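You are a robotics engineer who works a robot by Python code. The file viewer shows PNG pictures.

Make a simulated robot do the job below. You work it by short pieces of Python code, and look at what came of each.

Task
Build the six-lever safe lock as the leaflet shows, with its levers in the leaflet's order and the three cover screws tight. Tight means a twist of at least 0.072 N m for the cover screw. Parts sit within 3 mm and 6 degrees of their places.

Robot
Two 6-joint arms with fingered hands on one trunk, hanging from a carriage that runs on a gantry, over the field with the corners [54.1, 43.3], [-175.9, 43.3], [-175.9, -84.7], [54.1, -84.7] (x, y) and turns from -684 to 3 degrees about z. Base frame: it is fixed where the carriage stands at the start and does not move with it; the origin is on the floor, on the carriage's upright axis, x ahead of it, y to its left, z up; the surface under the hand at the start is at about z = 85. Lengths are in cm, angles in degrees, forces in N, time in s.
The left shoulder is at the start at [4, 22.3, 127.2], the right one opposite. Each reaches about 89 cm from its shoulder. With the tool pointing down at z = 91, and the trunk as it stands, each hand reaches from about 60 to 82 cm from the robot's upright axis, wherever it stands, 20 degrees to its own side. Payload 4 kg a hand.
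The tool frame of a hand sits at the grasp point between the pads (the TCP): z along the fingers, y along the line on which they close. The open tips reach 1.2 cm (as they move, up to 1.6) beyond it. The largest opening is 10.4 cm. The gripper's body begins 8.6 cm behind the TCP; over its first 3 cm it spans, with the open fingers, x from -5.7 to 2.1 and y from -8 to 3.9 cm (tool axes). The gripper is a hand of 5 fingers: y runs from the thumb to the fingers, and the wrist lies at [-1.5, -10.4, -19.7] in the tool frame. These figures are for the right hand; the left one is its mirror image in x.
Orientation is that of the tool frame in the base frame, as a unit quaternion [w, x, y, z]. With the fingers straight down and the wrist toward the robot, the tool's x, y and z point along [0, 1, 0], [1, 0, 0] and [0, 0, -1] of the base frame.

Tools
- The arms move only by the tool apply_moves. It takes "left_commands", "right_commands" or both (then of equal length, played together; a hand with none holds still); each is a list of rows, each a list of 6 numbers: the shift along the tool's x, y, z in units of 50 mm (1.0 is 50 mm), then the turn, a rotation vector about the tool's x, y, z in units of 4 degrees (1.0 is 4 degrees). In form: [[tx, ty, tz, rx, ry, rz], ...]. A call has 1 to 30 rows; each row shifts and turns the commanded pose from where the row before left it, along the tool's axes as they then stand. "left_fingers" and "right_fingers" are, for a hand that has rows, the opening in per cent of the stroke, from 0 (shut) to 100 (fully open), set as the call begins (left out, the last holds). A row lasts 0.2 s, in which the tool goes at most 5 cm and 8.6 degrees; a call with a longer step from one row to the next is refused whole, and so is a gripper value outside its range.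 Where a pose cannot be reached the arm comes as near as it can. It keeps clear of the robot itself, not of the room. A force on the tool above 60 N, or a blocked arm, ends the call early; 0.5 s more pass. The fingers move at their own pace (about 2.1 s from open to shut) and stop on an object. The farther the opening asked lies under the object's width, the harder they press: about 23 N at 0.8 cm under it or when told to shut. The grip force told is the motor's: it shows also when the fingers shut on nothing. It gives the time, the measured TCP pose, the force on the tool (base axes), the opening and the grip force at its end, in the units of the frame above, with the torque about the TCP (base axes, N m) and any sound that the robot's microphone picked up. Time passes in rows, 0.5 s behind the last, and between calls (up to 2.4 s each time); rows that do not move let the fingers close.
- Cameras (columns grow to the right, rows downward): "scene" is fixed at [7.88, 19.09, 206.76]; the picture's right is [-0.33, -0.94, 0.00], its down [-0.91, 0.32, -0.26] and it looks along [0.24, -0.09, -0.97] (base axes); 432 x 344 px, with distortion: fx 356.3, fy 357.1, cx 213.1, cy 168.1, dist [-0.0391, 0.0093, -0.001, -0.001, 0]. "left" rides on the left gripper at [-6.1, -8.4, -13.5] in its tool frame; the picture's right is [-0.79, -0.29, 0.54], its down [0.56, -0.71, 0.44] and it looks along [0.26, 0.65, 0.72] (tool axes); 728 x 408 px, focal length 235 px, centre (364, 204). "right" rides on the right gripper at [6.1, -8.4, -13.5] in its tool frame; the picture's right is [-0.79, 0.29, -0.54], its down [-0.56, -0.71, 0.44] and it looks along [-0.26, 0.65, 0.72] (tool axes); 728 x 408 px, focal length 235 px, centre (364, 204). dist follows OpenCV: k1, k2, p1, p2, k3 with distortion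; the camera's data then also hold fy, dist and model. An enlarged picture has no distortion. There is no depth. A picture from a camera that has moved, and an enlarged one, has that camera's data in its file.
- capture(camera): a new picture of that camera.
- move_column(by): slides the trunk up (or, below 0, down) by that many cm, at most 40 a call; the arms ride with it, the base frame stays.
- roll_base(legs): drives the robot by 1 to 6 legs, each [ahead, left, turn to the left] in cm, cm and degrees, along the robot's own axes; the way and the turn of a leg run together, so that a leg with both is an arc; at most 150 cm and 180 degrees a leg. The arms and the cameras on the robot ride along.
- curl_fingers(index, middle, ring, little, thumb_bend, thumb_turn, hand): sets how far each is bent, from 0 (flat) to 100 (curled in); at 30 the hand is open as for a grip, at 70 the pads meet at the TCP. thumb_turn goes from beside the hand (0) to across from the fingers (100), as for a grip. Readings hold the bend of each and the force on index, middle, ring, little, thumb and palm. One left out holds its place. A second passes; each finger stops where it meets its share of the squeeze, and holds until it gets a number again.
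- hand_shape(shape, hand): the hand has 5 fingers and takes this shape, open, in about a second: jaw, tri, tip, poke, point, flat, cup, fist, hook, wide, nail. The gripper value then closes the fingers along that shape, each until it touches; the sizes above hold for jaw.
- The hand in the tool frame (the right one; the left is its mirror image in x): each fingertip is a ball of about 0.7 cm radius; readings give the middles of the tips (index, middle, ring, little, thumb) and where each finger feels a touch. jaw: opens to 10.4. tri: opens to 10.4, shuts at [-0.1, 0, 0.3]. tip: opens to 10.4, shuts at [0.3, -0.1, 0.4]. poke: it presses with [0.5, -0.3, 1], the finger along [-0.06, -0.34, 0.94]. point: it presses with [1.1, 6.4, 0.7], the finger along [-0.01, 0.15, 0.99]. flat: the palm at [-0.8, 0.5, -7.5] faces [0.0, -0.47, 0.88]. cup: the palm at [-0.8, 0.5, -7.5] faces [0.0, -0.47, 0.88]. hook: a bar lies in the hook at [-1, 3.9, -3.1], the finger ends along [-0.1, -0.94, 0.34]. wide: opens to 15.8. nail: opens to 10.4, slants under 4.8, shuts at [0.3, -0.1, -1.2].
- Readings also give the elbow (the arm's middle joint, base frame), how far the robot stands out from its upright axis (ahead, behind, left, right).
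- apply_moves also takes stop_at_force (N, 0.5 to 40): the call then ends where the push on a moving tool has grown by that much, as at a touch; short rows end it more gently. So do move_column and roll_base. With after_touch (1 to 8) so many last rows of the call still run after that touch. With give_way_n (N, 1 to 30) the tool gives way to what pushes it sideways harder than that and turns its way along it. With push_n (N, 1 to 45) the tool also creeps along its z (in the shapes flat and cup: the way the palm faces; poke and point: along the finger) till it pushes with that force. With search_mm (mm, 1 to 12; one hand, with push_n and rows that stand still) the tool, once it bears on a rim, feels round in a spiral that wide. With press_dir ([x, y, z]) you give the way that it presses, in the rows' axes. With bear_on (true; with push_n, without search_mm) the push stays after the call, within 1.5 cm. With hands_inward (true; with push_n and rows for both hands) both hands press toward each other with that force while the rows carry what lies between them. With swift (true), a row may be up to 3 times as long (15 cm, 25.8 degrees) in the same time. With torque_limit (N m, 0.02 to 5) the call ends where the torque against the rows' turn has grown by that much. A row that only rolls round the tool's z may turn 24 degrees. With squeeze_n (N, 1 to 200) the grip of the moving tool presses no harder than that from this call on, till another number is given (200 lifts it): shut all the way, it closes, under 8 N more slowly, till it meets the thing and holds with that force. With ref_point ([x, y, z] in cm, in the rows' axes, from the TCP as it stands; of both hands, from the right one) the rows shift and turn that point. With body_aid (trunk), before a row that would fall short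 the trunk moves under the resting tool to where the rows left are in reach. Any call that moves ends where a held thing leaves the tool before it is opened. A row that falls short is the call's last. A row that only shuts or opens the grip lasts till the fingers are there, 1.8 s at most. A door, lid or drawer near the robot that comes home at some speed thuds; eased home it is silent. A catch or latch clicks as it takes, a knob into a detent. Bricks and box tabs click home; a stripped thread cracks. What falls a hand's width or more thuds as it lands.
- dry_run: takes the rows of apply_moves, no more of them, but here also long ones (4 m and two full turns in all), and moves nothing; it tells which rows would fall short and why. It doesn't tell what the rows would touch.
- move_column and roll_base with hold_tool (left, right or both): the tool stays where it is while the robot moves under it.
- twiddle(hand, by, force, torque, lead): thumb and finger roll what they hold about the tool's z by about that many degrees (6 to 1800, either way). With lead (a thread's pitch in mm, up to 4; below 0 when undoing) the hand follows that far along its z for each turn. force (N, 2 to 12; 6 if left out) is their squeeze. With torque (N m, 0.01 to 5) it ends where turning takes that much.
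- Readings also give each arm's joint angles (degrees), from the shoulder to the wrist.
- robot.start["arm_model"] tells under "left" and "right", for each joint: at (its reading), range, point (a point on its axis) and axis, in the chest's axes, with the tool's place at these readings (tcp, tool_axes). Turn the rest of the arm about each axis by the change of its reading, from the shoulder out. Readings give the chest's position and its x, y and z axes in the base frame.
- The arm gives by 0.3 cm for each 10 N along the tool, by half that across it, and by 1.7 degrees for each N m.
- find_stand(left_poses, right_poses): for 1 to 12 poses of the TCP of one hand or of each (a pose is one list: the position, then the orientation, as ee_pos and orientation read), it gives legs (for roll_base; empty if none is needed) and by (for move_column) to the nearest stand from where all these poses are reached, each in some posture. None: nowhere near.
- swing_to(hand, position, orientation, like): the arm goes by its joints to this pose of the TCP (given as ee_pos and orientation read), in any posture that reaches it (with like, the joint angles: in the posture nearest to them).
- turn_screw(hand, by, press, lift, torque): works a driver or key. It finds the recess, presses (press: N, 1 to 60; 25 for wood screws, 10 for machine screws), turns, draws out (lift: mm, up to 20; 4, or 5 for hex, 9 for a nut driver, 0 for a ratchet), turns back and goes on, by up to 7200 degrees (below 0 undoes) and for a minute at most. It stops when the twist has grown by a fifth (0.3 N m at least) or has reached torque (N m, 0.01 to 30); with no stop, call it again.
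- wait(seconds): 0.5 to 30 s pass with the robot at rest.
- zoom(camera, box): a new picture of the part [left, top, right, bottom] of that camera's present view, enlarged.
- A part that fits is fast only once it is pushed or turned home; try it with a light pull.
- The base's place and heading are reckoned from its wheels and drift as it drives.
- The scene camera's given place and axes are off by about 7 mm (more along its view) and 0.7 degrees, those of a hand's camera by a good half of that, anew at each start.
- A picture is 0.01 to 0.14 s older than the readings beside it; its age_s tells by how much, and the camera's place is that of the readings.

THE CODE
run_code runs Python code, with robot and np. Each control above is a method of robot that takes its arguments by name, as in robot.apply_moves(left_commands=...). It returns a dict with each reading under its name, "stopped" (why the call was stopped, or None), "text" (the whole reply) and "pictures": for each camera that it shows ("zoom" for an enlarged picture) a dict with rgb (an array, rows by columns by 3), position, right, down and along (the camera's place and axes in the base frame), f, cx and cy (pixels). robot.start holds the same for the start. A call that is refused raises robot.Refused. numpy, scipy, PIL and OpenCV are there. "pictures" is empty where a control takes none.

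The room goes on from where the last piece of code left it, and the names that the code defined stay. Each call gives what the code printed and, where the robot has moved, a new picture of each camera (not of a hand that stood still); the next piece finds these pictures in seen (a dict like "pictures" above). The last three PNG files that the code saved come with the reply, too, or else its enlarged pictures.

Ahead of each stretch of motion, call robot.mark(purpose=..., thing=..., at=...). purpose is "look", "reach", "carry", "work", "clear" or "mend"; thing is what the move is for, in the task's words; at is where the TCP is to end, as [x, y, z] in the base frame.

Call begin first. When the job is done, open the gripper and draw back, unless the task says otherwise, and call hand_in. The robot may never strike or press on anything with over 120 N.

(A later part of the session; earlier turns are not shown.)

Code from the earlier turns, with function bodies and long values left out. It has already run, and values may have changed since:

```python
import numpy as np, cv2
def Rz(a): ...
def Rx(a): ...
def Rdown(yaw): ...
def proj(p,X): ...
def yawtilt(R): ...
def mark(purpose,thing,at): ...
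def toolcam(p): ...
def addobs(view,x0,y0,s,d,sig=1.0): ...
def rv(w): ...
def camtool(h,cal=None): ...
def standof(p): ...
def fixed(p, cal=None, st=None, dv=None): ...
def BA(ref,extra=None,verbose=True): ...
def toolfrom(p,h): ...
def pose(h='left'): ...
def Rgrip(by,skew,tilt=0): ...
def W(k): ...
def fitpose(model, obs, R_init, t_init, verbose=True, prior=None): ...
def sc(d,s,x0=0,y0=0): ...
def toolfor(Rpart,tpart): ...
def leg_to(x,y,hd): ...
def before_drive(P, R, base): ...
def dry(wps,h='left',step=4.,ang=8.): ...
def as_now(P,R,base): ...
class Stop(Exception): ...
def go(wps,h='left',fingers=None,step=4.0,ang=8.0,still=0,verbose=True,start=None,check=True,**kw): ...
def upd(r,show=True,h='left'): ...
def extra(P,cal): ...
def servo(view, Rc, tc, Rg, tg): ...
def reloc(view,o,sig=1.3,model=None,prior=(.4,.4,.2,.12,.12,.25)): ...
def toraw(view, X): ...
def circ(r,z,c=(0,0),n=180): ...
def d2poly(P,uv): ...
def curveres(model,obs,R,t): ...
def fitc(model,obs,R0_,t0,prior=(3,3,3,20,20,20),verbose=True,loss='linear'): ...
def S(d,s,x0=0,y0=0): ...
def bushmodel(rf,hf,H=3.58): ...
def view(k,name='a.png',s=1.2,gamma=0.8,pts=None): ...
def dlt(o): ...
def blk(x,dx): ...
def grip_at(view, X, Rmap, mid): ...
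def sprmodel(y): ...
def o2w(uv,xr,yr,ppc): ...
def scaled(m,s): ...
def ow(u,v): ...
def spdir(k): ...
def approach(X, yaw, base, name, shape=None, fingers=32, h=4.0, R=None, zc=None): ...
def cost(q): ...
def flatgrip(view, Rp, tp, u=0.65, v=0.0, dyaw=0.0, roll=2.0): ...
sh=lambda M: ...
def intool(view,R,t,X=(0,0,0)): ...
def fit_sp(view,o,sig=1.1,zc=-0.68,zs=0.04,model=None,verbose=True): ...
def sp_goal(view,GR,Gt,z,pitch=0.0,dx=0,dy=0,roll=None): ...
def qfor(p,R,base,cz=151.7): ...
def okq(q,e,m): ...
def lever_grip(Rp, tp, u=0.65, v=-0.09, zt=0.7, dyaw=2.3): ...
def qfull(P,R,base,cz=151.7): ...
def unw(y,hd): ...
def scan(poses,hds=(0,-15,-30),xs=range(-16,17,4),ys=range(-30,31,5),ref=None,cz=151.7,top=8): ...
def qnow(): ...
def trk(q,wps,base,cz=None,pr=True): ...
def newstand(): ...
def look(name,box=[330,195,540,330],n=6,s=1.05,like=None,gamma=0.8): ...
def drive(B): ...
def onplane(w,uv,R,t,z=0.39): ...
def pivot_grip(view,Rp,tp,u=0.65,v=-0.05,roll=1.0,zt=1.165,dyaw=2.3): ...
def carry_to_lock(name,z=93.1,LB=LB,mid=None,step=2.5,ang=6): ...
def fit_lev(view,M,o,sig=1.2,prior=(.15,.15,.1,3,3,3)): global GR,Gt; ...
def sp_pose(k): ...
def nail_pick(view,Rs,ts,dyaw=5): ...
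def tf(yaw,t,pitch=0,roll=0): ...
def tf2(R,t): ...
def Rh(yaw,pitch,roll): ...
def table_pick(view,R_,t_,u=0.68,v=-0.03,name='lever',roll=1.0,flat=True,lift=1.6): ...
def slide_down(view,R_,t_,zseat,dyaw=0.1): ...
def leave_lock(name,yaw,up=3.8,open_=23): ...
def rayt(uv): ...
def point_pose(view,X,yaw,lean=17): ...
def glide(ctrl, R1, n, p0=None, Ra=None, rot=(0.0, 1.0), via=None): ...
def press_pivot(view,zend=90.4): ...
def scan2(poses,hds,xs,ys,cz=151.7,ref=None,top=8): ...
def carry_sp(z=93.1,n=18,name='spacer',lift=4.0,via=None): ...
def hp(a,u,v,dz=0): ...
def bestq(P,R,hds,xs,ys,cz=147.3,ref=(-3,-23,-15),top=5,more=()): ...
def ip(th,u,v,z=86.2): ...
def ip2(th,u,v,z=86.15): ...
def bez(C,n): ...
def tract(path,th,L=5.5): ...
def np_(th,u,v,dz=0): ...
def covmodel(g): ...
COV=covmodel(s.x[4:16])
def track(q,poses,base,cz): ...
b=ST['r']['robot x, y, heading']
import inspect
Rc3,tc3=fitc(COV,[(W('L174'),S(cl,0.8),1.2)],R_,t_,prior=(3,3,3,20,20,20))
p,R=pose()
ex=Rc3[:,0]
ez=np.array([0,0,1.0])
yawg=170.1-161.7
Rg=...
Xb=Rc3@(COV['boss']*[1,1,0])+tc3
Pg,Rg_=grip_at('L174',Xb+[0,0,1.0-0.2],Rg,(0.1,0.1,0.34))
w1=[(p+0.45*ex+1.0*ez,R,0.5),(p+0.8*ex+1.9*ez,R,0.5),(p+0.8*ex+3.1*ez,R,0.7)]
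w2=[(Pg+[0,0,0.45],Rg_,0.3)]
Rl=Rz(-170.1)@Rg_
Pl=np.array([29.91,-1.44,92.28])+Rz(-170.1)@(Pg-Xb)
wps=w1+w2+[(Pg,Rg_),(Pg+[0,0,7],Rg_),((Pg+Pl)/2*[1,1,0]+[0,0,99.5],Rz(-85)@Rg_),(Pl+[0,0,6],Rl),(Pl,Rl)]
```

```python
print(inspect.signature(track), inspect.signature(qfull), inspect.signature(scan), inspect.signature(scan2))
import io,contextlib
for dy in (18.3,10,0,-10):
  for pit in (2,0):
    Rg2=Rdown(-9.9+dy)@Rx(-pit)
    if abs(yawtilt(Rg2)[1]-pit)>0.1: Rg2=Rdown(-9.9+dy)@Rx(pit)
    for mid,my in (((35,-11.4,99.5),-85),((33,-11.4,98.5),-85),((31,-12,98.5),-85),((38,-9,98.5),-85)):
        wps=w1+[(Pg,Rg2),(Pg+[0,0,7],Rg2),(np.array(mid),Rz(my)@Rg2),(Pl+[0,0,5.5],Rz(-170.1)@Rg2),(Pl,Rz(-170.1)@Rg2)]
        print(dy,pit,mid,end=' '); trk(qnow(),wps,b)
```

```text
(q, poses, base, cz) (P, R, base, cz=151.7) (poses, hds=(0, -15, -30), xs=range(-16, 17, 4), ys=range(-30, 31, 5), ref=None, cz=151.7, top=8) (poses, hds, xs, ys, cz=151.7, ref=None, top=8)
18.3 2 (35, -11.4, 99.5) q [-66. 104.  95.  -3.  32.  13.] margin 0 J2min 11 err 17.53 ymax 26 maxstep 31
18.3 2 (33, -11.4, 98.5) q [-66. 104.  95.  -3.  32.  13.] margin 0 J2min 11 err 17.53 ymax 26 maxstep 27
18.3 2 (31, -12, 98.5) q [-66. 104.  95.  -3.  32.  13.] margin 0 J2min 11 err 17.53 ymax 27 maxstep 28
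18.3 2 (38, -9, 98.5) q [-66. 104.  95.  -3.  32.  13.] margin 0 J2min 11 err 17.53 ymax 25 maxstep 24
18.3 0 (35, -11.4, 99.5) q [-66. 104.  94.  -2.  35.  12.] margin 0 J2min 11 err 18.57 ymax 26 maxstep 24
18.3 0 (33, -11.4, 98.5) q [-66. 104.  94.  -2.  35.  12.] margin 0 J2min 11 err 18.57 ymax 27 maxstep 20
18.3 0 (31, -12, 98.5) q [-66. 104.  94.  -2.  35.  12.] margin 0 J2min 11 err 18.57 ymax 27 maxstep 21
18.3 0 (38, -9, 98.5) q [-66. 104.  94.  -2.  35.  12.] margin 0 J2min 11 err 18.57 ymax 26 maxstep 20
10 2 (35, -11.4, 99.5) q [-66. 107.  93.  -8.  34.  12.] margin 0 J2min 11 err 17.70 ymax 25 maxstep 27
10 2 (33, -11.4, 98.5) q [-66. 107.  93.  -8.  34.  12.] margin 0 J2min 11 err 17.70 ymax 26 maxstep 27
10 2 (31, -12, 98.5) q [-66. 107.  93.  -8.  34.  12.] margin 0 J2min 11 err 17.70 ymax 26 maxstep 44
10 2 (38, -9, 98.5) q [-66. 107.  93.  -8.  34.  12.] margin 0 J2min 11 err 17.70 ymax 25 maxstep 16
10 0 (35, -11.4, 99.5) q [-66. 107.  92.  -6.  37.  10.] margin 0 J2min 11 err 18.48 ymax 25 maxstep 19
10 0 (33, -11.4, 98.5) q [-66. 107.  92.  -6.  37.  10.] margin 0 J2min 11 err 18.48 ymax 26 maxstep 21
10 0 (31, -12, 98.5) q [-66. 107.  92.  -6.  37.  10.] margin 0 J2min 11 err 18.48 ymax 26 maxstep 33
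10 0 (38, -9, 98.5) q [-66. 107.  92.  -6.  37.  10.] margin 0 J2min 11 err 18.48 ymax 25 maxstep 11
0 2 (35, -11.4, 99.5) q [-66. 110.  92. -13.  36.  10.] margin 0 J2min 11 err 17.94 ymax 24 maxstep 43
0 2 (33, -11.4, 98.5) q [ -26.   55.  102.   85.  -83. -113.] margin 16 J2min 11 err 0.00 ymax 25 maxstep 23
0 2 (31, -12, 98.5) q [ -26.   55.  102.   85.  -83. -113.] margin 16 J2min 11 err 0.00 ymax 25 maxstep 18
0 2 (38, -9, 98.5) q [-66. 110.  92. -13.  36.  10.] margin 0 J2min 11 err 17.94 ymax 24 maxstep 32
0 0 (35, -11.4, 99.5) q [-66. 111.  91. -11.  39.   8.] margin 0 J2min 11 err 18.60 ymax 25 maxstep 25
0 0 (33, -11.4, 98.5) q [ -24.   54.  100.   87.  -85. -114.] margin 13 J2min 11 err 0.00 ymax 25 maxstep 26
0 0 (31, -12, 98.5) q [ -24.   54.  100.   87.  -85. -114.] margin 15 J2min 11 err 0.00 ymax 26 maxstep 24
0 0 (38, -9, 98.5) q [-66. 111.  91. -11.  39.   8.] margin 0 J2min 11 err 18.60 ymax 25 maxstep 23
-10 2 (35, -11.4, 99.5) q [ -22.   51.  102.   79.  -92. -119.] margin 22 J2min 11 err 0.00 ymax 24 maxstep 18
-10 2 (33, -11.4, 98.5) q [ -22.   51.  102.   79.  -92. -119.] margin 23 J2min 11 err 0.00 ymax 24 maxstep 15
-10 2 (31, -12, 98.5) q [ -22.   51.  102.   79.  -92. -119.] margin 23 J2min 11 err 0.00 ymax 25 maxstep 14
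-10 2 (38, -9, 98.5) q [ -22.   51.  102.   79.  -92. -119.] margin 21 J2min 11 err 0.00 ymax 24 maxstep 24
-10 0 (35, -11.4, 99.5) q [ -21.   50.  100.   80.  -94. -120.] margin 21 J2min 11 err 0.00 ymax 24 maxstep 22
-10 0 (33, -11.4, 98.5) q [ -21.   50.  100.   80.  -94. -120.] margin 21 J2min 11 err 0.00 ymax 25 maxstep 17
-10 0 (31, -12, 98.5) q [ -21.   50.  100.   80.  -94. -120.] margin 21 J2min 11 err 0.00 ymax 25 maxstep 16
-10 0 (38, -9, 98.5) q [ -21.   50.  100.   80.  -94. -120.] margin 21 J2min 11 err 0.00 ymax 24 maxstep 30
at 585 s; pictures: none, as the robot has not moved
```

```python
def quiet(f,*a,**k):
    s=io.StringIO()
    with contextlib.redirect_stdout(s): o=f(*a,**k)
    return o,s.getvalue().strip()
Rg2=Rg_
def path(dy,mid,zc=98.6,n=40):
    Rg2=Rz(dy-18.3)@Rg_
    A=Pg*[1,1,0]+[0,0,zc]; B=Pl*[1,1,0]+[0,0,zc]; M=np.array([mid[0],mid[1],zc])
    out=[(Pg,Rg2),(A,Rg2)]
    for i in range(1,n+1):
        s=i/n; out.append(((1-s)**2*A+2*s*(1-s)*M+s*s*B,Rz(-170.1*s)@Rg2))
    out.append((Pl,Rz(-170.1)@Rg2))
    return out
for cz in (147.3,142,137,132):
  for dy in (18.3,9):
    for mid in ((35,-11),(28,-14),(20,-18),(42,-8)):
        o,s=quiet(trk,qnow(),w1+path(dy,mid),b,cz)
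        print(cz,dy,mid,s)
```

```text
147.3 18.3 (35, -11) q [-66. 104.  95.  -4.  32.  13.] margin 0 J2min 11 err 17.31 ymax 26 maxstep 14
147.3 18.3 (28, -14) q [-66. 104.  95.  -4.  32.  13.] margin 0 J2min 11 err 17.31 ymax 26 maxstep 25
147.3 18.3 (20, -18) q [ -33.   62.  103.   94.  -65. -101.] margin 6 J2min 11 err 0.13 ymax 27 maxstep 45
147.3 18.3 (42, -8) q [-66. 104.  95.  -4.  32.  13.] margin 0 J2min 11 err 17.31 ymax 25 maxstep 12
147.3 9 (35, -11) q [-66. 107.  93.  -9.  34.  12.] margin 0 J2min 11 err 17.54 ymax 25 maxstep 19
147.3 9 (28, -14) q [ -29.   58.  102.   90.  -75. -107.] margin 8 J2min 11 err 0.09 ymax 26 maxstep 37
147.3 9 (20, -18) q [ -29.   58.  102.   90.  -75. -107.] margin 19 J2min 11 err 0.00 ymax 26 maxstep 15
147.3 9 (42, -8) q [-66. 107.  93.  -9.  34.  12.] margin 0 J2min 11 err 17.54 ymax 25 maxstep 13
142 18.3 (35, -11) q [-43.  72.  88. -66.  61.  56.] margin 0 J2min 11 err 8.20 ymax 24 maxstep 43
142 18.3 (28, -14) q [-66.  95.  94. -30.  39.  35.] margin 0 J2min 11 err 7.44 ymax 25 maxstep 105
142 18.3 (20, -18) q [ -53.   94.  109.  126.  -39. -111.] margin 0 J2min 11 err 10.57 ymax 26 maxstep 62
142 18.3 (42, -8) q [-43.  72.  88. -66.  61.  56.] margin 2 J2min 11 err 9.24 ymax 24 maxstep 120
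142 9 (35, -11) q [-36.  68.  87. -75.  70.  53.] margin 0 J2min 11 err 7.49 ymax 24 maxstep 114
142 9 (28, -14) q [ -43.   81.  110.  108.  -56. -107.] margin 0 J2min 11 err 13.42 ymax 25 maxstep 52
142 9 (20, -18) q [ -66.  118.  102.  164.  -33. -148.] margin 0 J2min 11 err 13.38 ymax 26 maxstep 67
142 9 (42, -8) q [-66.  99.  93. -29.  41.  29.] margin 0 J2min 11 err 7.23 ymax 23 maxstep 114
137 18.3 (35, -11) q [ -53.  102.  115.  123.  -35. -100.] margin 4 J2min 11 err 26.32 ymax 23 maxstep 24
137 18.3 (28, -14) q [-58. 107. 118. 116. -24. -90.] margin 0 J2min 11 err 24.46 ymax 24 maxstep 21
137 18.3 (20, -18) q [-59. 108. 118. 117. -23. -91.] margin 0 J2min 11 err 19.50 ymax 25 maxstep 27
137 18.3 (42, -8) q [-56. 104. 119. 114. -27. -89.] margin 10 J2min 11 err 22.68 ymax 22 maxstep 43
137 9 (35, -11) q [-45.  90. 118. 101. -47. -94.] margin 9 J2min 11 err 19.47 ymax 23 maxstep 23
137 9 (28, -14) q [ -54.  105.  117.  118.  -34. -100.] margin 4 J2min 11 err 19.34 ymax 23 maxstep 30
137 9 (20, -18) q [-45.  90. 118. 102. -47. -94.] margin 1 J2min 11 err 16.14 ymax 24 maxstep 25
137 9 (42, -8) q [-42.  84. 118.  98. -53. -92.] margin 12 J2min 11 err 20.07 ymax 22 maxstep 25
132 18.3 (35, -11) q [-43. 100. 125. 107. -40. -77.] margin 1 J2min 11 err 20.00 ymax 20 maxstep 19
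132 18.3 (28, -14) q [-29.  76. 124.  92. -65. -72.] margin 0 J2min 11 err 17.69 ymax 22 maxstep 17
132 18.3 (20, -18) q [-29.  76. 124.  93. -66. -72.] margin 0 J2min 11 err 13.76 ymax 23 maxstep 33
132 18.3 (42, -8) q [-34.  80. 126.  91. -57. -71.] margin 3 J2min 11 err 26.96 ymax 21 maxstep 12
132 9 (35, -11) q [-32.  81. 125.  93. -62. -81.] margin 0 J2min 11 err 23.48 ymax 20 maxstep 13
132 9 (28, -14) q [-45. 103. 124. 109. -40. -86.] margin 0 J2min 11 err 17.48 ymax 21 maxstep 15
132 9 (20, -18) q [-44. 103. 124. 109. -41. -86.] margin 0 J2min 11 err 13.15 ymax 22 maxstep 24
132 9 (42, -8) q [-35.  84. 125.  94. -58. -82.] margin 5 J2min 11 err 22.89 ymax 20 maxstep 14
at 585 s; pictures: none, as the robot has not moved
```

```python
for cz in (150,153,156,159):
  for dy in (18.3,9):
    for mid in ((35,-11),(28,-14)):
        o,s=quiet(trk,qnow(),w1+path(dy,mid),b,cz)
        print(cz,dy,mid,s)
```

```text
150 18.3 (35, -11) q [ -29.   54.   98.   88.  -71. -104.] margin 19 J2min 10 err 0.00 ymax 26 maxstep 11
150 18.3 (28, -14) q [ -29.   54.   98.   88.  -71. -104.] margin 21 J2min 10 err 0.00 ymax 26 maxstep 11
150 9 (35, -11) q [ -25.   51.   97.   84.  -79. -110.] margin 24 J2min 10 err 0.00 ymax 25 maxstep 9
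150 9 (28, -14) q [ -25.   51.   97.   84.  -79. -110.] margin 25 J2min 10 err 0.00 ymax 25 maxstep 9
153 18.3 (35, -11) q [ -24.   47.   92.   83.  -75. -108.] margin 28 J2min 10 err 0.00 ymax 25 maxstep 7
153 18.3 (28, -14) q [ -24.   47.   92.   83.  -75. -108.] margin 28 J2min 10 err 0.00 ymax 26 maxstep 7
153 9 (35, -11) q [ -21.   45.   91.   79.  -82. -114.] margin 32 J2min 10 err 0.00 ymax 24 maxstep 7
153 9 (28, -14) q [ -21.   45.   91.   79.  -82. -114.] margin 32 J2min 10 err 0.00 ymax 25 maxstep 7
156 18.3 (35, -11) q [ -20.   42.   85.   79.  -77. -112.] margin 32 J2min 9 err 0.00 ymax 24 maxstep 8
156 18.3 (28, -14) q [ -20.   42.   85.   79.  -77. -112.] margin 32 J2min 9 err 0.00 ymax 24 maxstep 8
156 9 (35, -11) q [ -17.   40.   84.   74.  -83. -119.] margin 32 J2min 9 err 0.00 ymax 23 maxstep 8
156 9 (28, -14) q [ -17.   40.   84.   74.  -83. -119.] margin 32 J2min 9 err 0.00 ymax 24 maxstep 8
159 18.3 (35, -11) q [ -15.   37.   77.   75.  -78. -117.] margin 32 J2min 9 err 0.00 ymax 23 maxstep 11
159 18.3 (28, -14) q [ -15.   37.   77.   75.  -78. -117.] margin 32 J2min 9 err 0.00 ymax 23 maxstep 11
159 9 (35, -11) q [ -13.   36.   75.   70.  -84. -124.] margin 31 J2min 9 err 0.00 ymax 22 maxstep 11
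159 9 (28, -14) q [ -13.   36.   75.   70.  -84. -124.] margin 31 J2min 9 err 0.00 ymax 22 maxstep 11
at 585 s; pictures: none, as the robot has not moved
```

```python
mark('mend','cover',Pg)
r=go(w1)
print(r['left_finger forces'], r['left_touch'])
r=go([(Pg+[0,0,0.5],Rg_,0.25)],fingers=31,ang=4.0,still=1)
print(r['left_fingertips'],r['left_finger forces'], r['left_touch'])
look('L175',box=[200,60,660,408],n=4,s=0.8,like='L174')
```

```text
t=587.0 stop=None pos=[39.33, -21.91, 91.92] ypr=[-9.4 -7.3  0.4] F=[0.4, -0.8, 0.3] open=4.8 grip=0.0
  | stops so far: 1
Traceback (most recent call last):
  File "code353", line 3, in <module>
    print(r['left_finger forces'], r['left_touch'])
                                   ~^^^^^^^^^^^^^^
KeyError: 'left_touch'
at 587 s; pictures: scene, left
```

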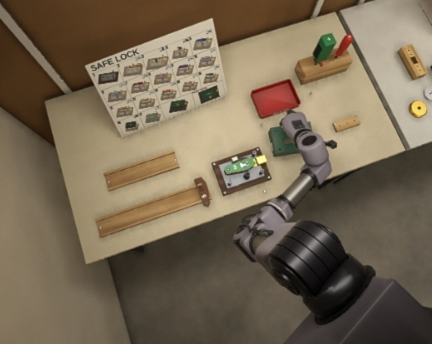

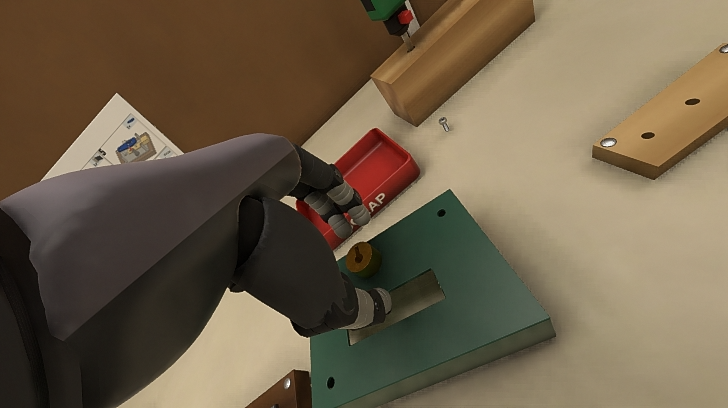

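```python
look('L175',box=[200,60,660,408],n=4,s=0.8,like='L174')
view('L175',s=0.8,pts=[Rc3@COV[k]+tc3 for k in COV])
print(proj(W('L175'),[Rc3@COV[k]+tc3 for k in COV])*0.8, list(COV))
```

```text
[[ 391.827  723.568]
 [ 424.152 1030.37 ]
 [ 778.296  488.707]
 [ 348.551  700.654]
 [ 801.916  411.069]
 [1122.795  819.775]
 [ 365.874 1137.857]
 [ 455.543  748.033]
 [ 862.666  509.988]
 [1143.365  878.506]
 [ 512.282 1128.676]
 [ 466.716  814.206]
 [ 481.497  912.521]
 [ 744.363  661.245]
 [ 791.652  756.887]
 [ 512.23   626.906]
 [ 475.653  882.945]
 [ 495.614 1016.856]] ['PN', 'PF', 'PL', 'kNR', 'kNL', 'kFL', 'kFR', 'bNR', 'bNL', 'bFL', 'bFR', 'wiNR', 'wiFR', 'wiNL', 'wiFL', 'boss', 'nN', 'nF']
at 587 s; pictures: a.png
```

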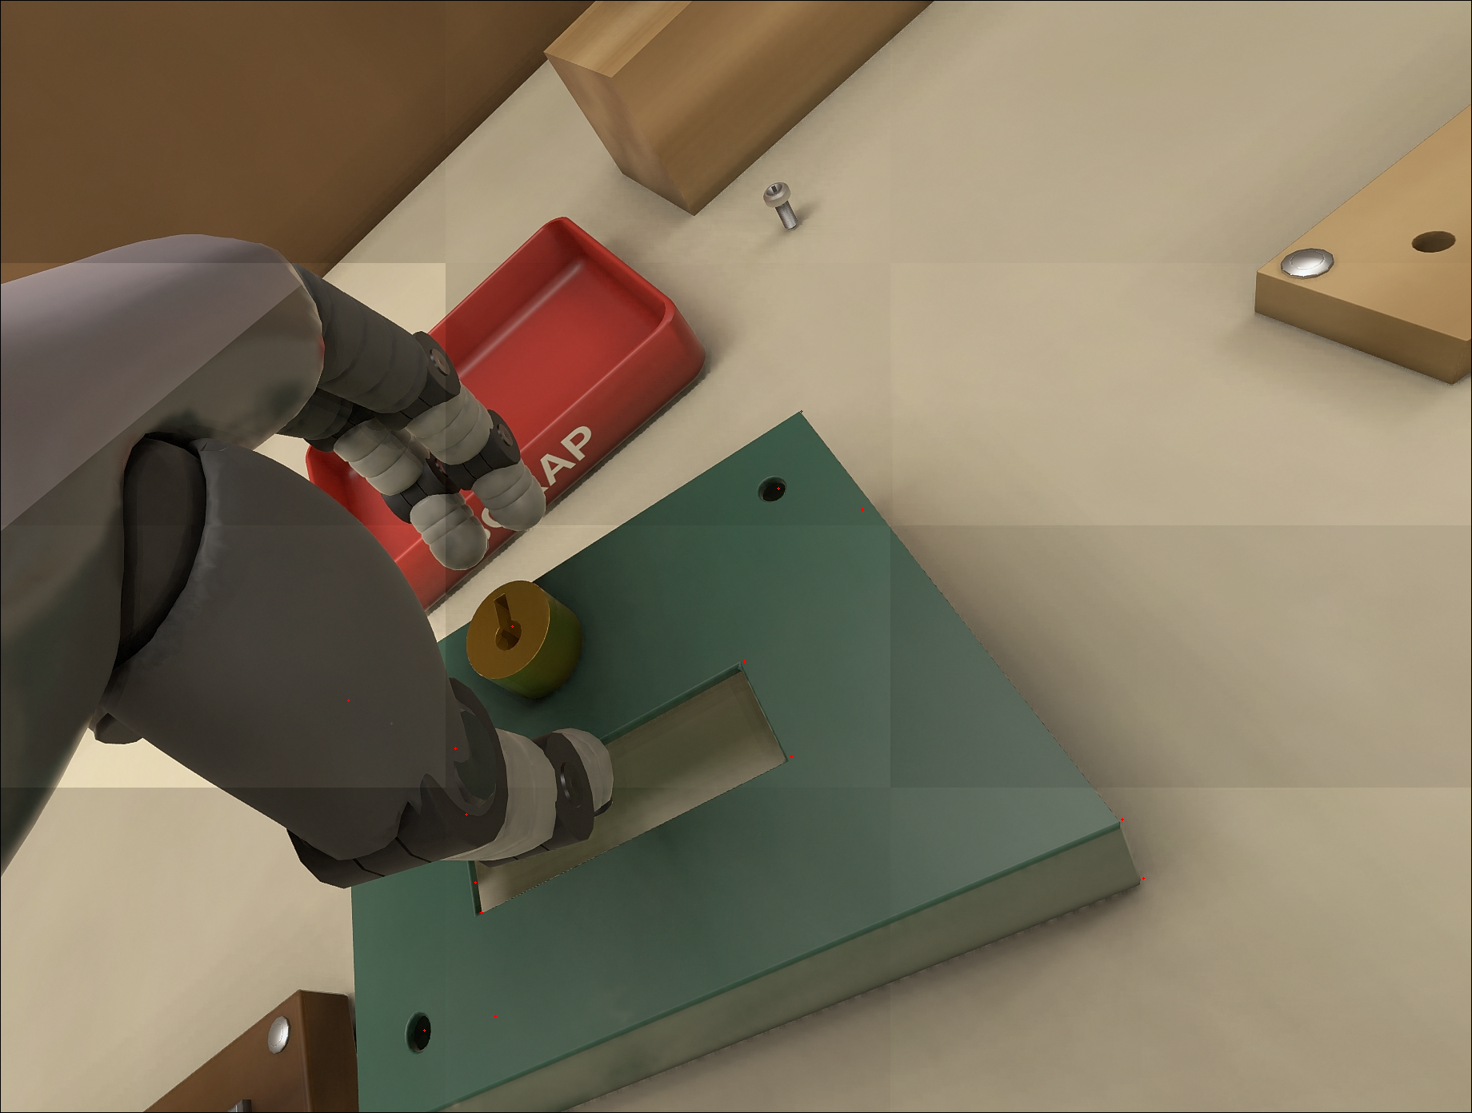

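```python
cl={'kNL':(801,411),'kFL':(1119,823),'bFL':(1140,882),'PL':(772,489),'PF':(419,1032),'wiNL':(739,661),'wiFL':(788,760),'wiFR':(477,915),'boss':(508,631)}
Rc3,tc3=fitc(COV,[(W('L175'),S(cl,0.8),1.2)],Rc3,tc3,prior=(3,3,3,20,20,20))
Xb=Rc3@(COV['boss']*[1,1,0])+tc3; print(Xb)
Pg,Rg_=grip_at('L175',Xb+[0,0,1.0-0.2],Rg,(0.1,0.1,0.34))
print(Pg,pose()[0])
mark('reach','cover',Pg)
r=go([(Pg+[0,0,0.5],Rg_,0.25)],fingers=31,ang=4.0,still=1)
print(r['left_fingertips'],r['left_finger forces'], r.get('left_touch'))
look('L176',box=[270,140,470,340],n=5,s=1.1,like='L175')
view('L176',s=1.1,pts=[Rc3@COV[k]+tc3 for k in COV])
```

```text
t [ 37.13  -21.592  90.288] ypr [170.019   0.096   0.133] rms 1.34 max 2.8 sd [0.01 0.01 0.02 0.15 0.16 0.07]
[ 40.032 -21.29   90.291]
[ 39.944 -21.431  91.224] [ 39.384 -21.811  91.934]
t=588.9 stop=None pos=[39.97, -21.54, 91.86] ypr=[ 8.4  1.9 -0.1] F=[0.3, -0.7, -0.6] open=3.14 grip=0.1
  | stops so far: 1
[[-0.74, 2.27, 0.41], [0.93, 2.33, 0.39], [2.58, -0.66, -5.57], [4.2, -1.03, -6.08], [0.08, -2.43, 0.23]] [0.0, 0.0, 0.0, 0.0, 0.0, 0.1] None
at 589 s; pictures: scene, left, a.png
```

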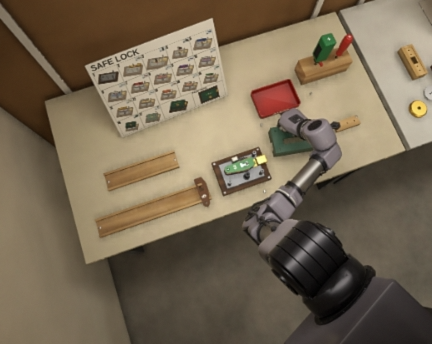

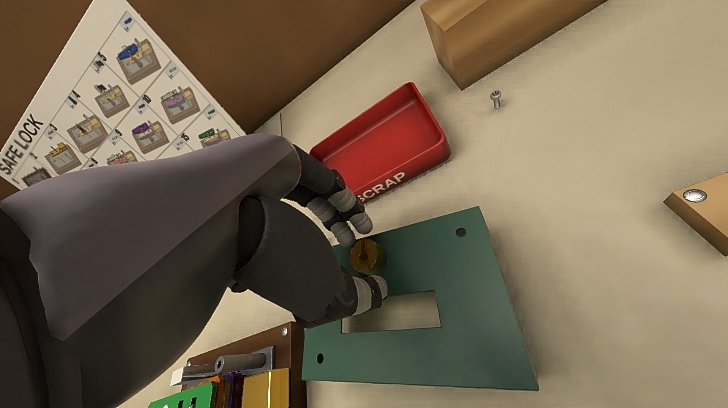

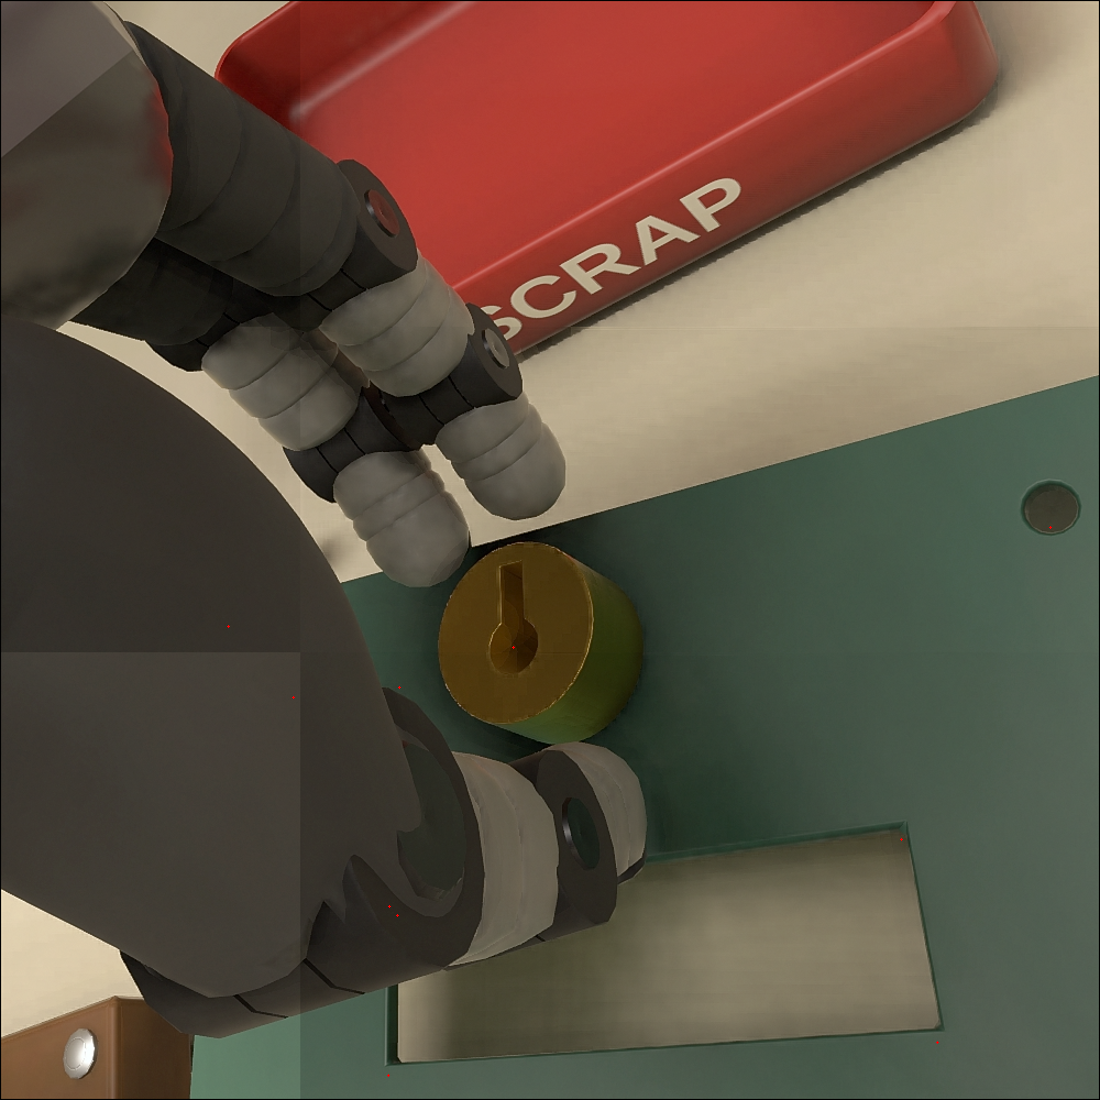

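```python
cl={'PL':(1051,507),'wiNL':(908,822),'wiFL':(943,1031),'wiFR':(386,1066),'boss':(516,633)}
Rc4,tc4=fitc(COV,[(W('L176'),S(cl,1.1),1.2)],Rc3,tc3,prior=(0.3,0.3,0.1,0.3,0.3,1.0))
print(intool('L176',Rc4,tc4,COV['boss']*[1,1,0]))
print(intool('L176',Rc4,tc4,COV['boss']))
w=W('L176'); 
print(proj(w,[w['tp']+w['tR']@(np.array(t)-[0,0,0.2]) for t in r['left_fingertips']])*1.1)
```

```text
t [ 37.22  -21.748  90.49 ] ypr [170.274  -0.012   0.136] rms 1.61 max 2.6 sd [0.01 0.01 0.03 0.22 0.27 0.11]
(array([0.06 , 0.221, 1.62 ]), array([[ 0.313, -0.95 ,  0.004],
       [-0.949, -0.313, -0.034],
       [ 0.033,  0.006, -0.999]]))
(array([0.066, 0.173, 0.196]), array([[ 0.313, -0.95 ,  0.004],
       [-0.949, -0.313, -0.034],
       [ 0.033,  0.006, -0.999]]))
[[ 516.901  475.191]
 [ 421.129  533.92 ]
 [  -4.133  663.232]
 [-165.269  766.596]
 [ 568.705  822.794]]
at 589 s; pictures: none, as the robot has not moved
```

```python
p,R=pose()
P1=p+R@np.array([-0.02,0.1,0])
r=go([(P1+[0,0,-0.2],R,0.1),(P1+[0,0,-0.85],R,0.06)],stop_at_force=2.0)
print(r['left_fingertips'],r['left_finger forces'], r.get('left_touch'), p, pose()[0])
```

```text
t=592.8 stop=stopped in row 14 (left hand): the force on the tool changed by as much as was asked; the commanded pose now lies on the row's line, as far along as the tool got pos=[40.13, -21.66, 91.02] ypr=[ 8.4  2.  -0. ] F=[0.0, -0.3, 1.2] open=3.2 grip=0.0
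  | left_touch: [-, [1.0, 2.09, 1.24], -, -, -]
  | stops so far: 1
  | stopped in row 14 (left hand): the force on the tool changed by as much as was asked; the commanded pose now lies on the row's line, as far along as the tool got
[[-0.74, 2.27, 0.41], [0.93, 2.33, 0.39], [2.58, -0.66, -5.57], [4.2, -1.03, -6.08], [0.08, -2.43, 0.23]] [0.0, 1.7, 0.0, 0.0, 0.0, 0.0] [None, [1.0, 2.09, 1.24], None, None, None] [ 39.95  -21.55   91.903] [ 40.296 -21.51   90.927]
at 593 s; pictures: scene, left
```

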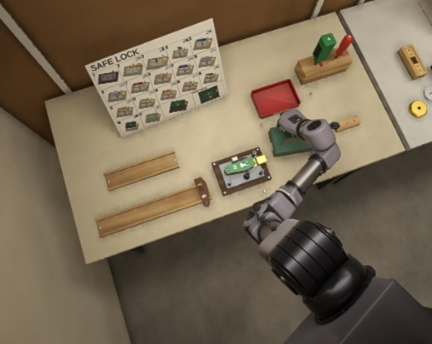

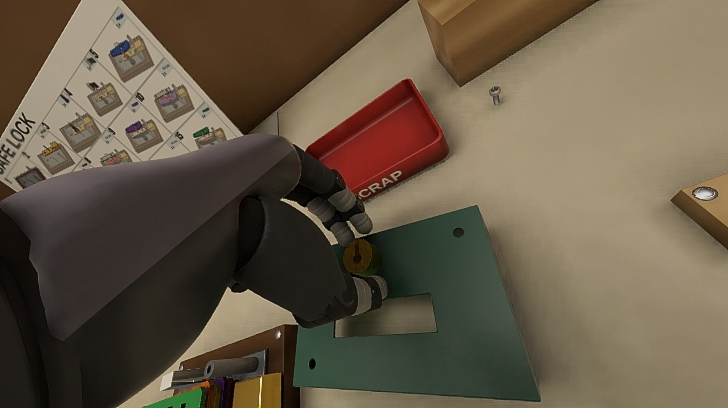

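```python
look('L177',box=[270,140,470,340],n=5,s=1.1,like='L175')
view('L177',s=1.1,pts=[Rc4@COV[k]+tc4 for k in COV])
```

```text
at 593 s; pictures: a.png
```

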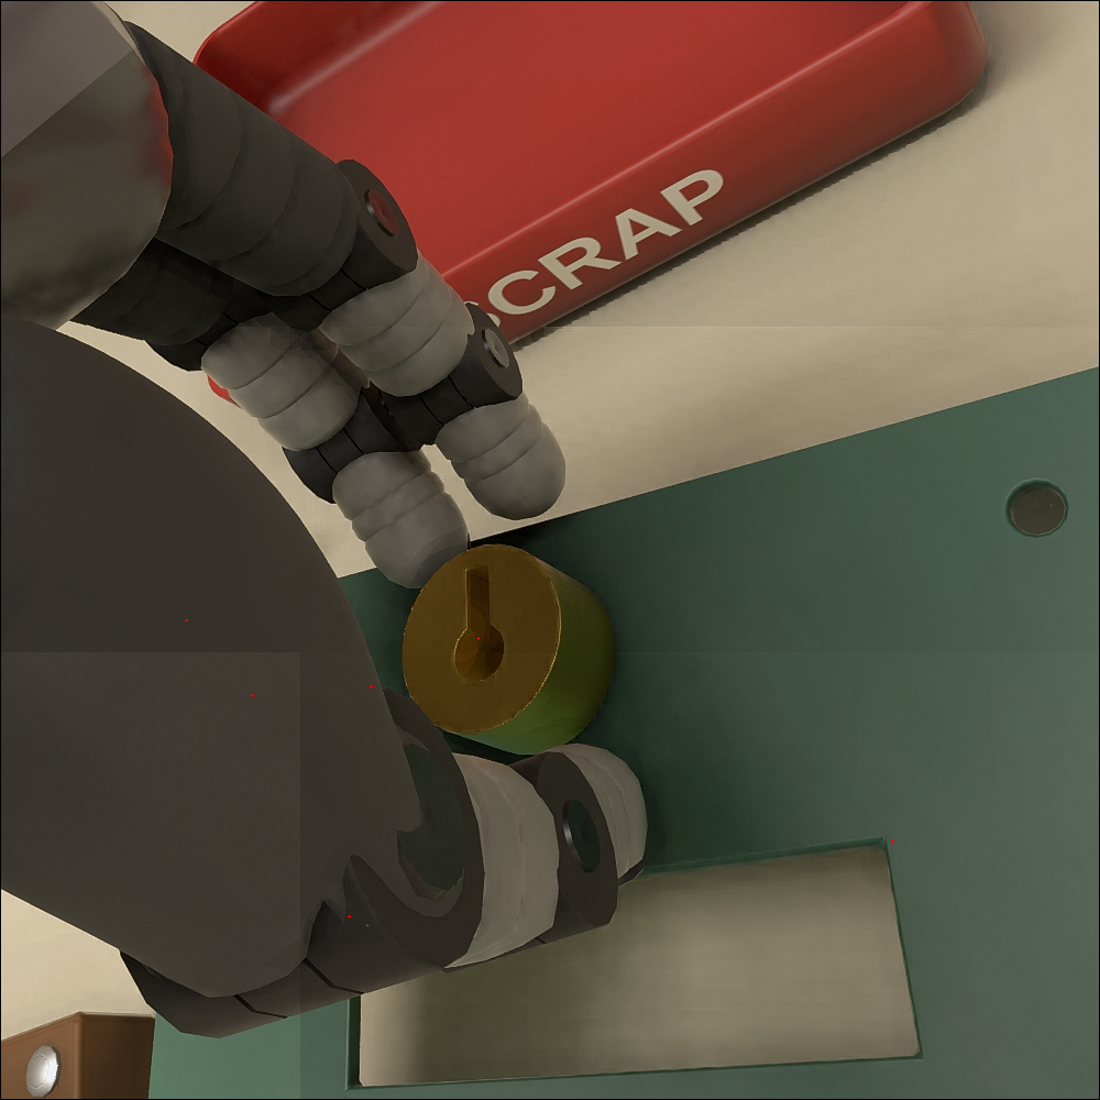

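```python
cl={'PL':(1037,508),'wiNL':(886,838),'wiFL':(923,1058),'wiFR':(347,1090),'boss':(481,638)}
Rc5,tc5=fitc(COV,[(W('L177'),S(cl,1.1),1.2)],Rc4,tc4,prior=(0.3,0.3,0.3,0.2,0.2,1.0))
print(intool('L177',Rc5,tc5,COV['boss']*[1,1,0]))
Rt=intool('L177',Rc5,tc5)[1]; t0=intool('L177',Rc5,tc5)[0]
for n,t in (('idx nail',[-0.7,2.03,1.24-0.2]),('mid nail',[1.0,2.09,1.24-0.2]),('thumb ball',[0.08,-2.43,0.03])): print(n,np.round(Rt.T@(np.array(t)-t0),2))
```

```text
t [ 37.32  -21.621  90.266] ypr [170.276  -0.04    0.161] rms 1.44 max 2.9 sd [0.01 0.01 0.03 0.16 0.19 0.1 ]
(array([ 0.184, -0.036,  0.877]), array([[ 0.312, -0.95 ,  0.005],
       [-0.95 , -0.312, -0.031],
       [ 0.031,  0.005, -0.999]]))
idx nail [-5.04 -0.6  -0.23]
mid nail [-4.56 -2.24 -0.23]
thumb ball [-0.59  0.04  0.92]
at 593 s; pictures: none, as the robot has not moved
```

```python
p,R=pose()
P1=p+R@np.array([0.08,-0.12,0])+[0,0,0.14]
mark('reach','cover',P1)
r=go([(P1,R,0.2)],fingers=0,still=9,squeeze_n=200)
print(r['left_fingertips'],r['left_finger forces'], r.get('left_touch'), r['left_wrist_torque'])
look('L178',box=[270,140,470,340],n=5,s=1.1,like='L175')
view('L178',s=1.1,pts=[Rc5@COV[k]+tc5 for k in COV])
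```

```text
t=595.2 stop=None pos=[39.79, -21.59, 91.03] ypr=[ 8.4  1.9 -0.1] F=[0.24, -0.19, -0.1] open=1.73 grip=16.1
  | left_touch: [[-0.52, 1.15, 0.49], [0.72, 1.29, 0.37], -, -, [0.08, -0.93, 0.15]]
  | stops so far: 1
[[-0.59, 1.58, 0.39], [0.96, 1.6, 0.38], [2.7, -0.49, -6.5], [4.23, -0.8, -7.02], [0.06, -1.49, 0.28]] [6.8, 8.6, 0.1, 0.0, 14.1, 0.0] [[-0.52, 1.15, 0.49], [0.72, 1.29, 0.37], None, None, [0.08, -0.93, 0.15]] [0.02, 0.01, 0.04]
at 595 s; pictures: scene, left, a.png
```

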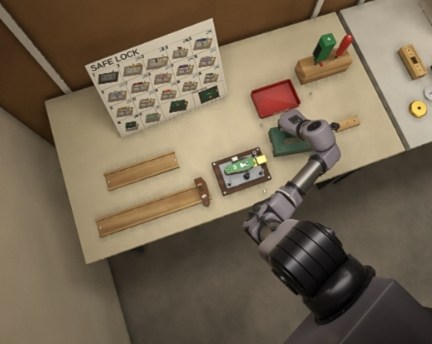

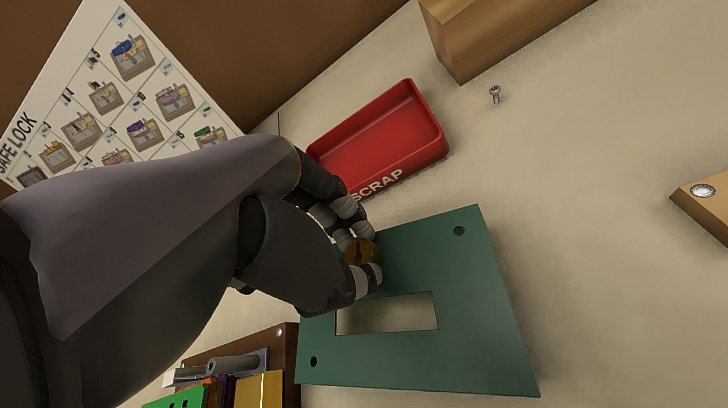

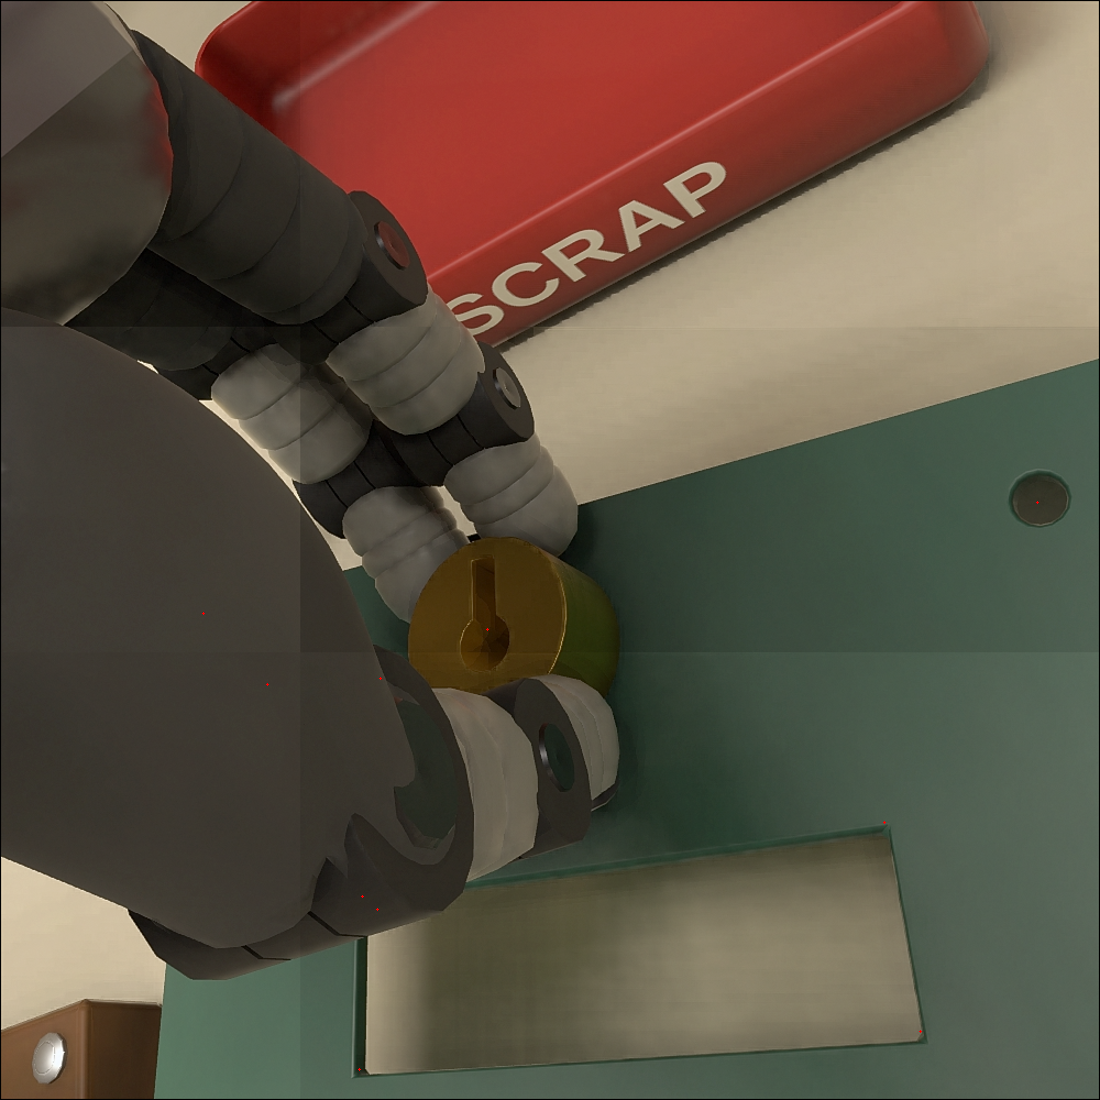

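```python
p,R=pose()
mark('carry','cover',Pl)
r=go([(p+[0,0,0.3],R,0.1),(p+[0,0,1.1],R,0.2)],still=2)
print(r['left_fingertips'],r['left_finger forces'], r.get('left_touch'), r['left_wrist_torque'])
look('L179',box=[270,140,570,408],n=4,s=0.9,like='L175')
view('L179',s=0.9,pts=[Rc5@COV[k]+tc5+[0,0,1.1] for k in COV])
```

```text
t=597.3 stop=None pos=[39.96, -21.5, 92.25] ypr=[ 8.4  2.5 -0.2] F=[0.36, 0.53, -2.39] open=1.53 grip=23.0
  | left_touch: [[-0.51, 1.1, 0.44], [0.63, 1.31, 0.48], -, -, [0.11, -1.02, 0.14]]
  | stops so far: 1
[[-0.73, 1.48, 0.26], [0.96, 1.6, 0.38], [2.73, -0.49, -6.49], [4.32, -0.74, -7.04], [0.09, -1.45, 0.24]] [10.1, 11.5, 0.0, 0.0, 19.8, 0.0] [[-0.51, 1.1, 0.44], [0.63, 1.31, 0.48], None, None, [0.11, -1.02, 0.14]] [-0.01, -0.06, 0.0]
at 597 s; pictures: scene, left, a.png
```

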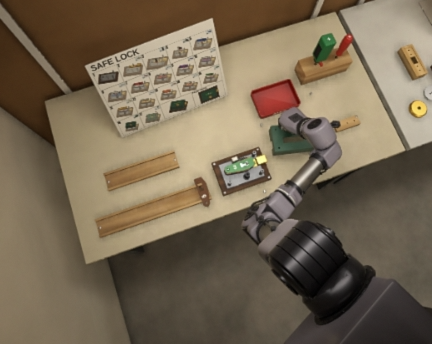

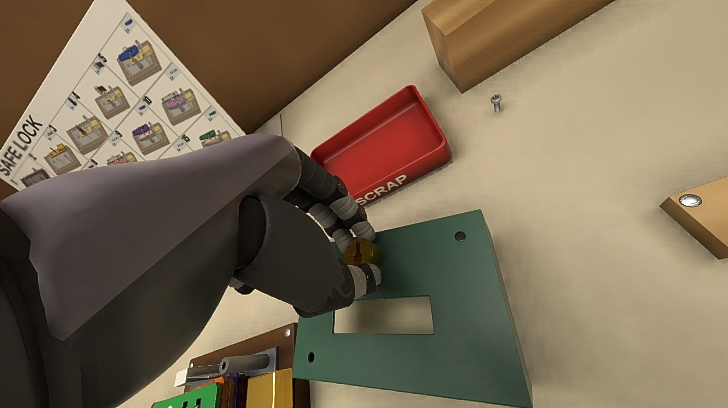

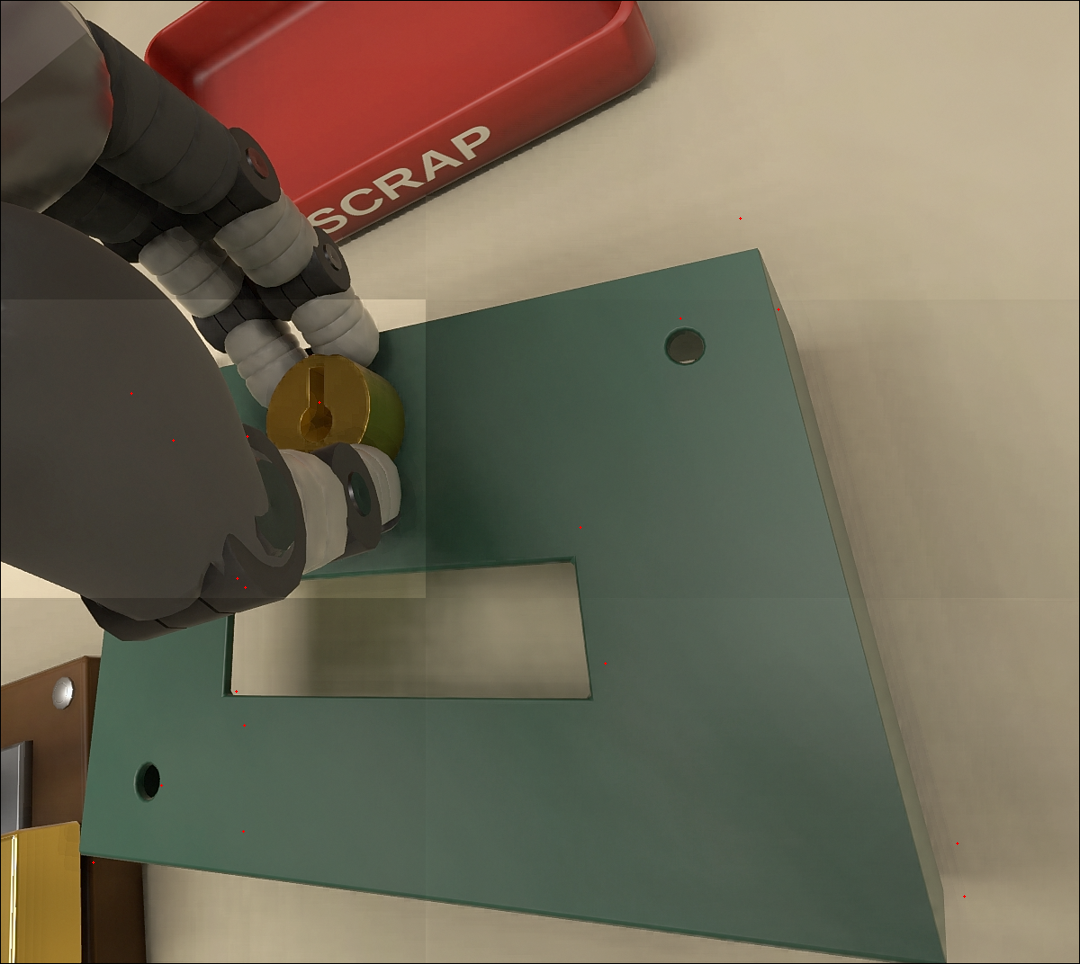

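```python
cl={'PL':(685,346),'PF':(148,781),'wiNL':(575,556),'wiFL':(593,700),'wiFR':(223,696),'boss':(319,408),'kNL':(758,249),'kFR':(80,853),'bNL':(793,335)}
Rc6,tc6=fitc(COV,[(W('L179'),S(cl,0.9),1.2)],Rc5,tc5,prior=(3,3,3,20,20,20))
print(intool('L179',Rc6,tc6,COV['boss']*[1,1,0]))
for k in ['bNR','bNL','bFL','bFR','boss']: print(k,np.round(Rc6@COV[k]+tc6,2))
```

```text
t [ 37.094 -21.421  91.428] ypr [167.089   0.034   0.472] rms 1.73 max 4.6 sd [0.01 0.01 0.02 0.15 0.25 0.07]
(array([0.124, 0.112, 1.028]), array([[ 0.365, -0.931,  0.006],
       [-0.93 , -0.365, -0.041],
       [ 0.04 ,  0.009, -0.999]]))
bNR [ 43.41 -15.44  86.59]
bNL [ 40.18 -29.53  86.71]
bFL [ 30.94 -27.42  86.7 ]
bFR [ 34.17 -13.32  86.59]
boss [ 40.01 -21.26  92.85]
at 597 s; pictures: none, as the robot has not moved
```

```python
r=robot.move_column(by=6.5,stop_at_force=12); upd(r)
print(r['left_finger forces'], r.get('left_touch'), r['chest position'])
look('L180',box=[270,140,570,408],n=4,s=0.9,like='L175')
tin,Rin=intool('L179',Rc6,tc6)
w=W('L180'); Rc7=w['tR']@Rin; tc7=w['tp']+w['tR']@tin
view('L180',s=0.9,pts=[Rc7@COV[k]+tc7 for k in COV]); print(tc7)
```

```text
t=601.9 stop=None pos=[39.88, -21.56, 98.77] ypr=[ 8.4  2.5 -0.2] F=[-0.6, -0.2, -2.6] open=1.51 grip=22.6
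  | left_touch: [[-0.5, 1.06, 0.39], [0.7, 1.21, 0.34], -, -, [0.18, -1.06, 0.19]]
  | stops so far: 1
[10.0, 12.1, 0.0, 0.1, 20.2, 0.0] [[-0.5, 1.06, 0.39], [0.7, 1.21, 0.34], None, None, [0.18, -1.06, 0.19]] [-19.27, -1.29, 153.72]
[ 37.146 -21.427  97.928]
at 602 s; pictures: scene, right, left, a.png
```

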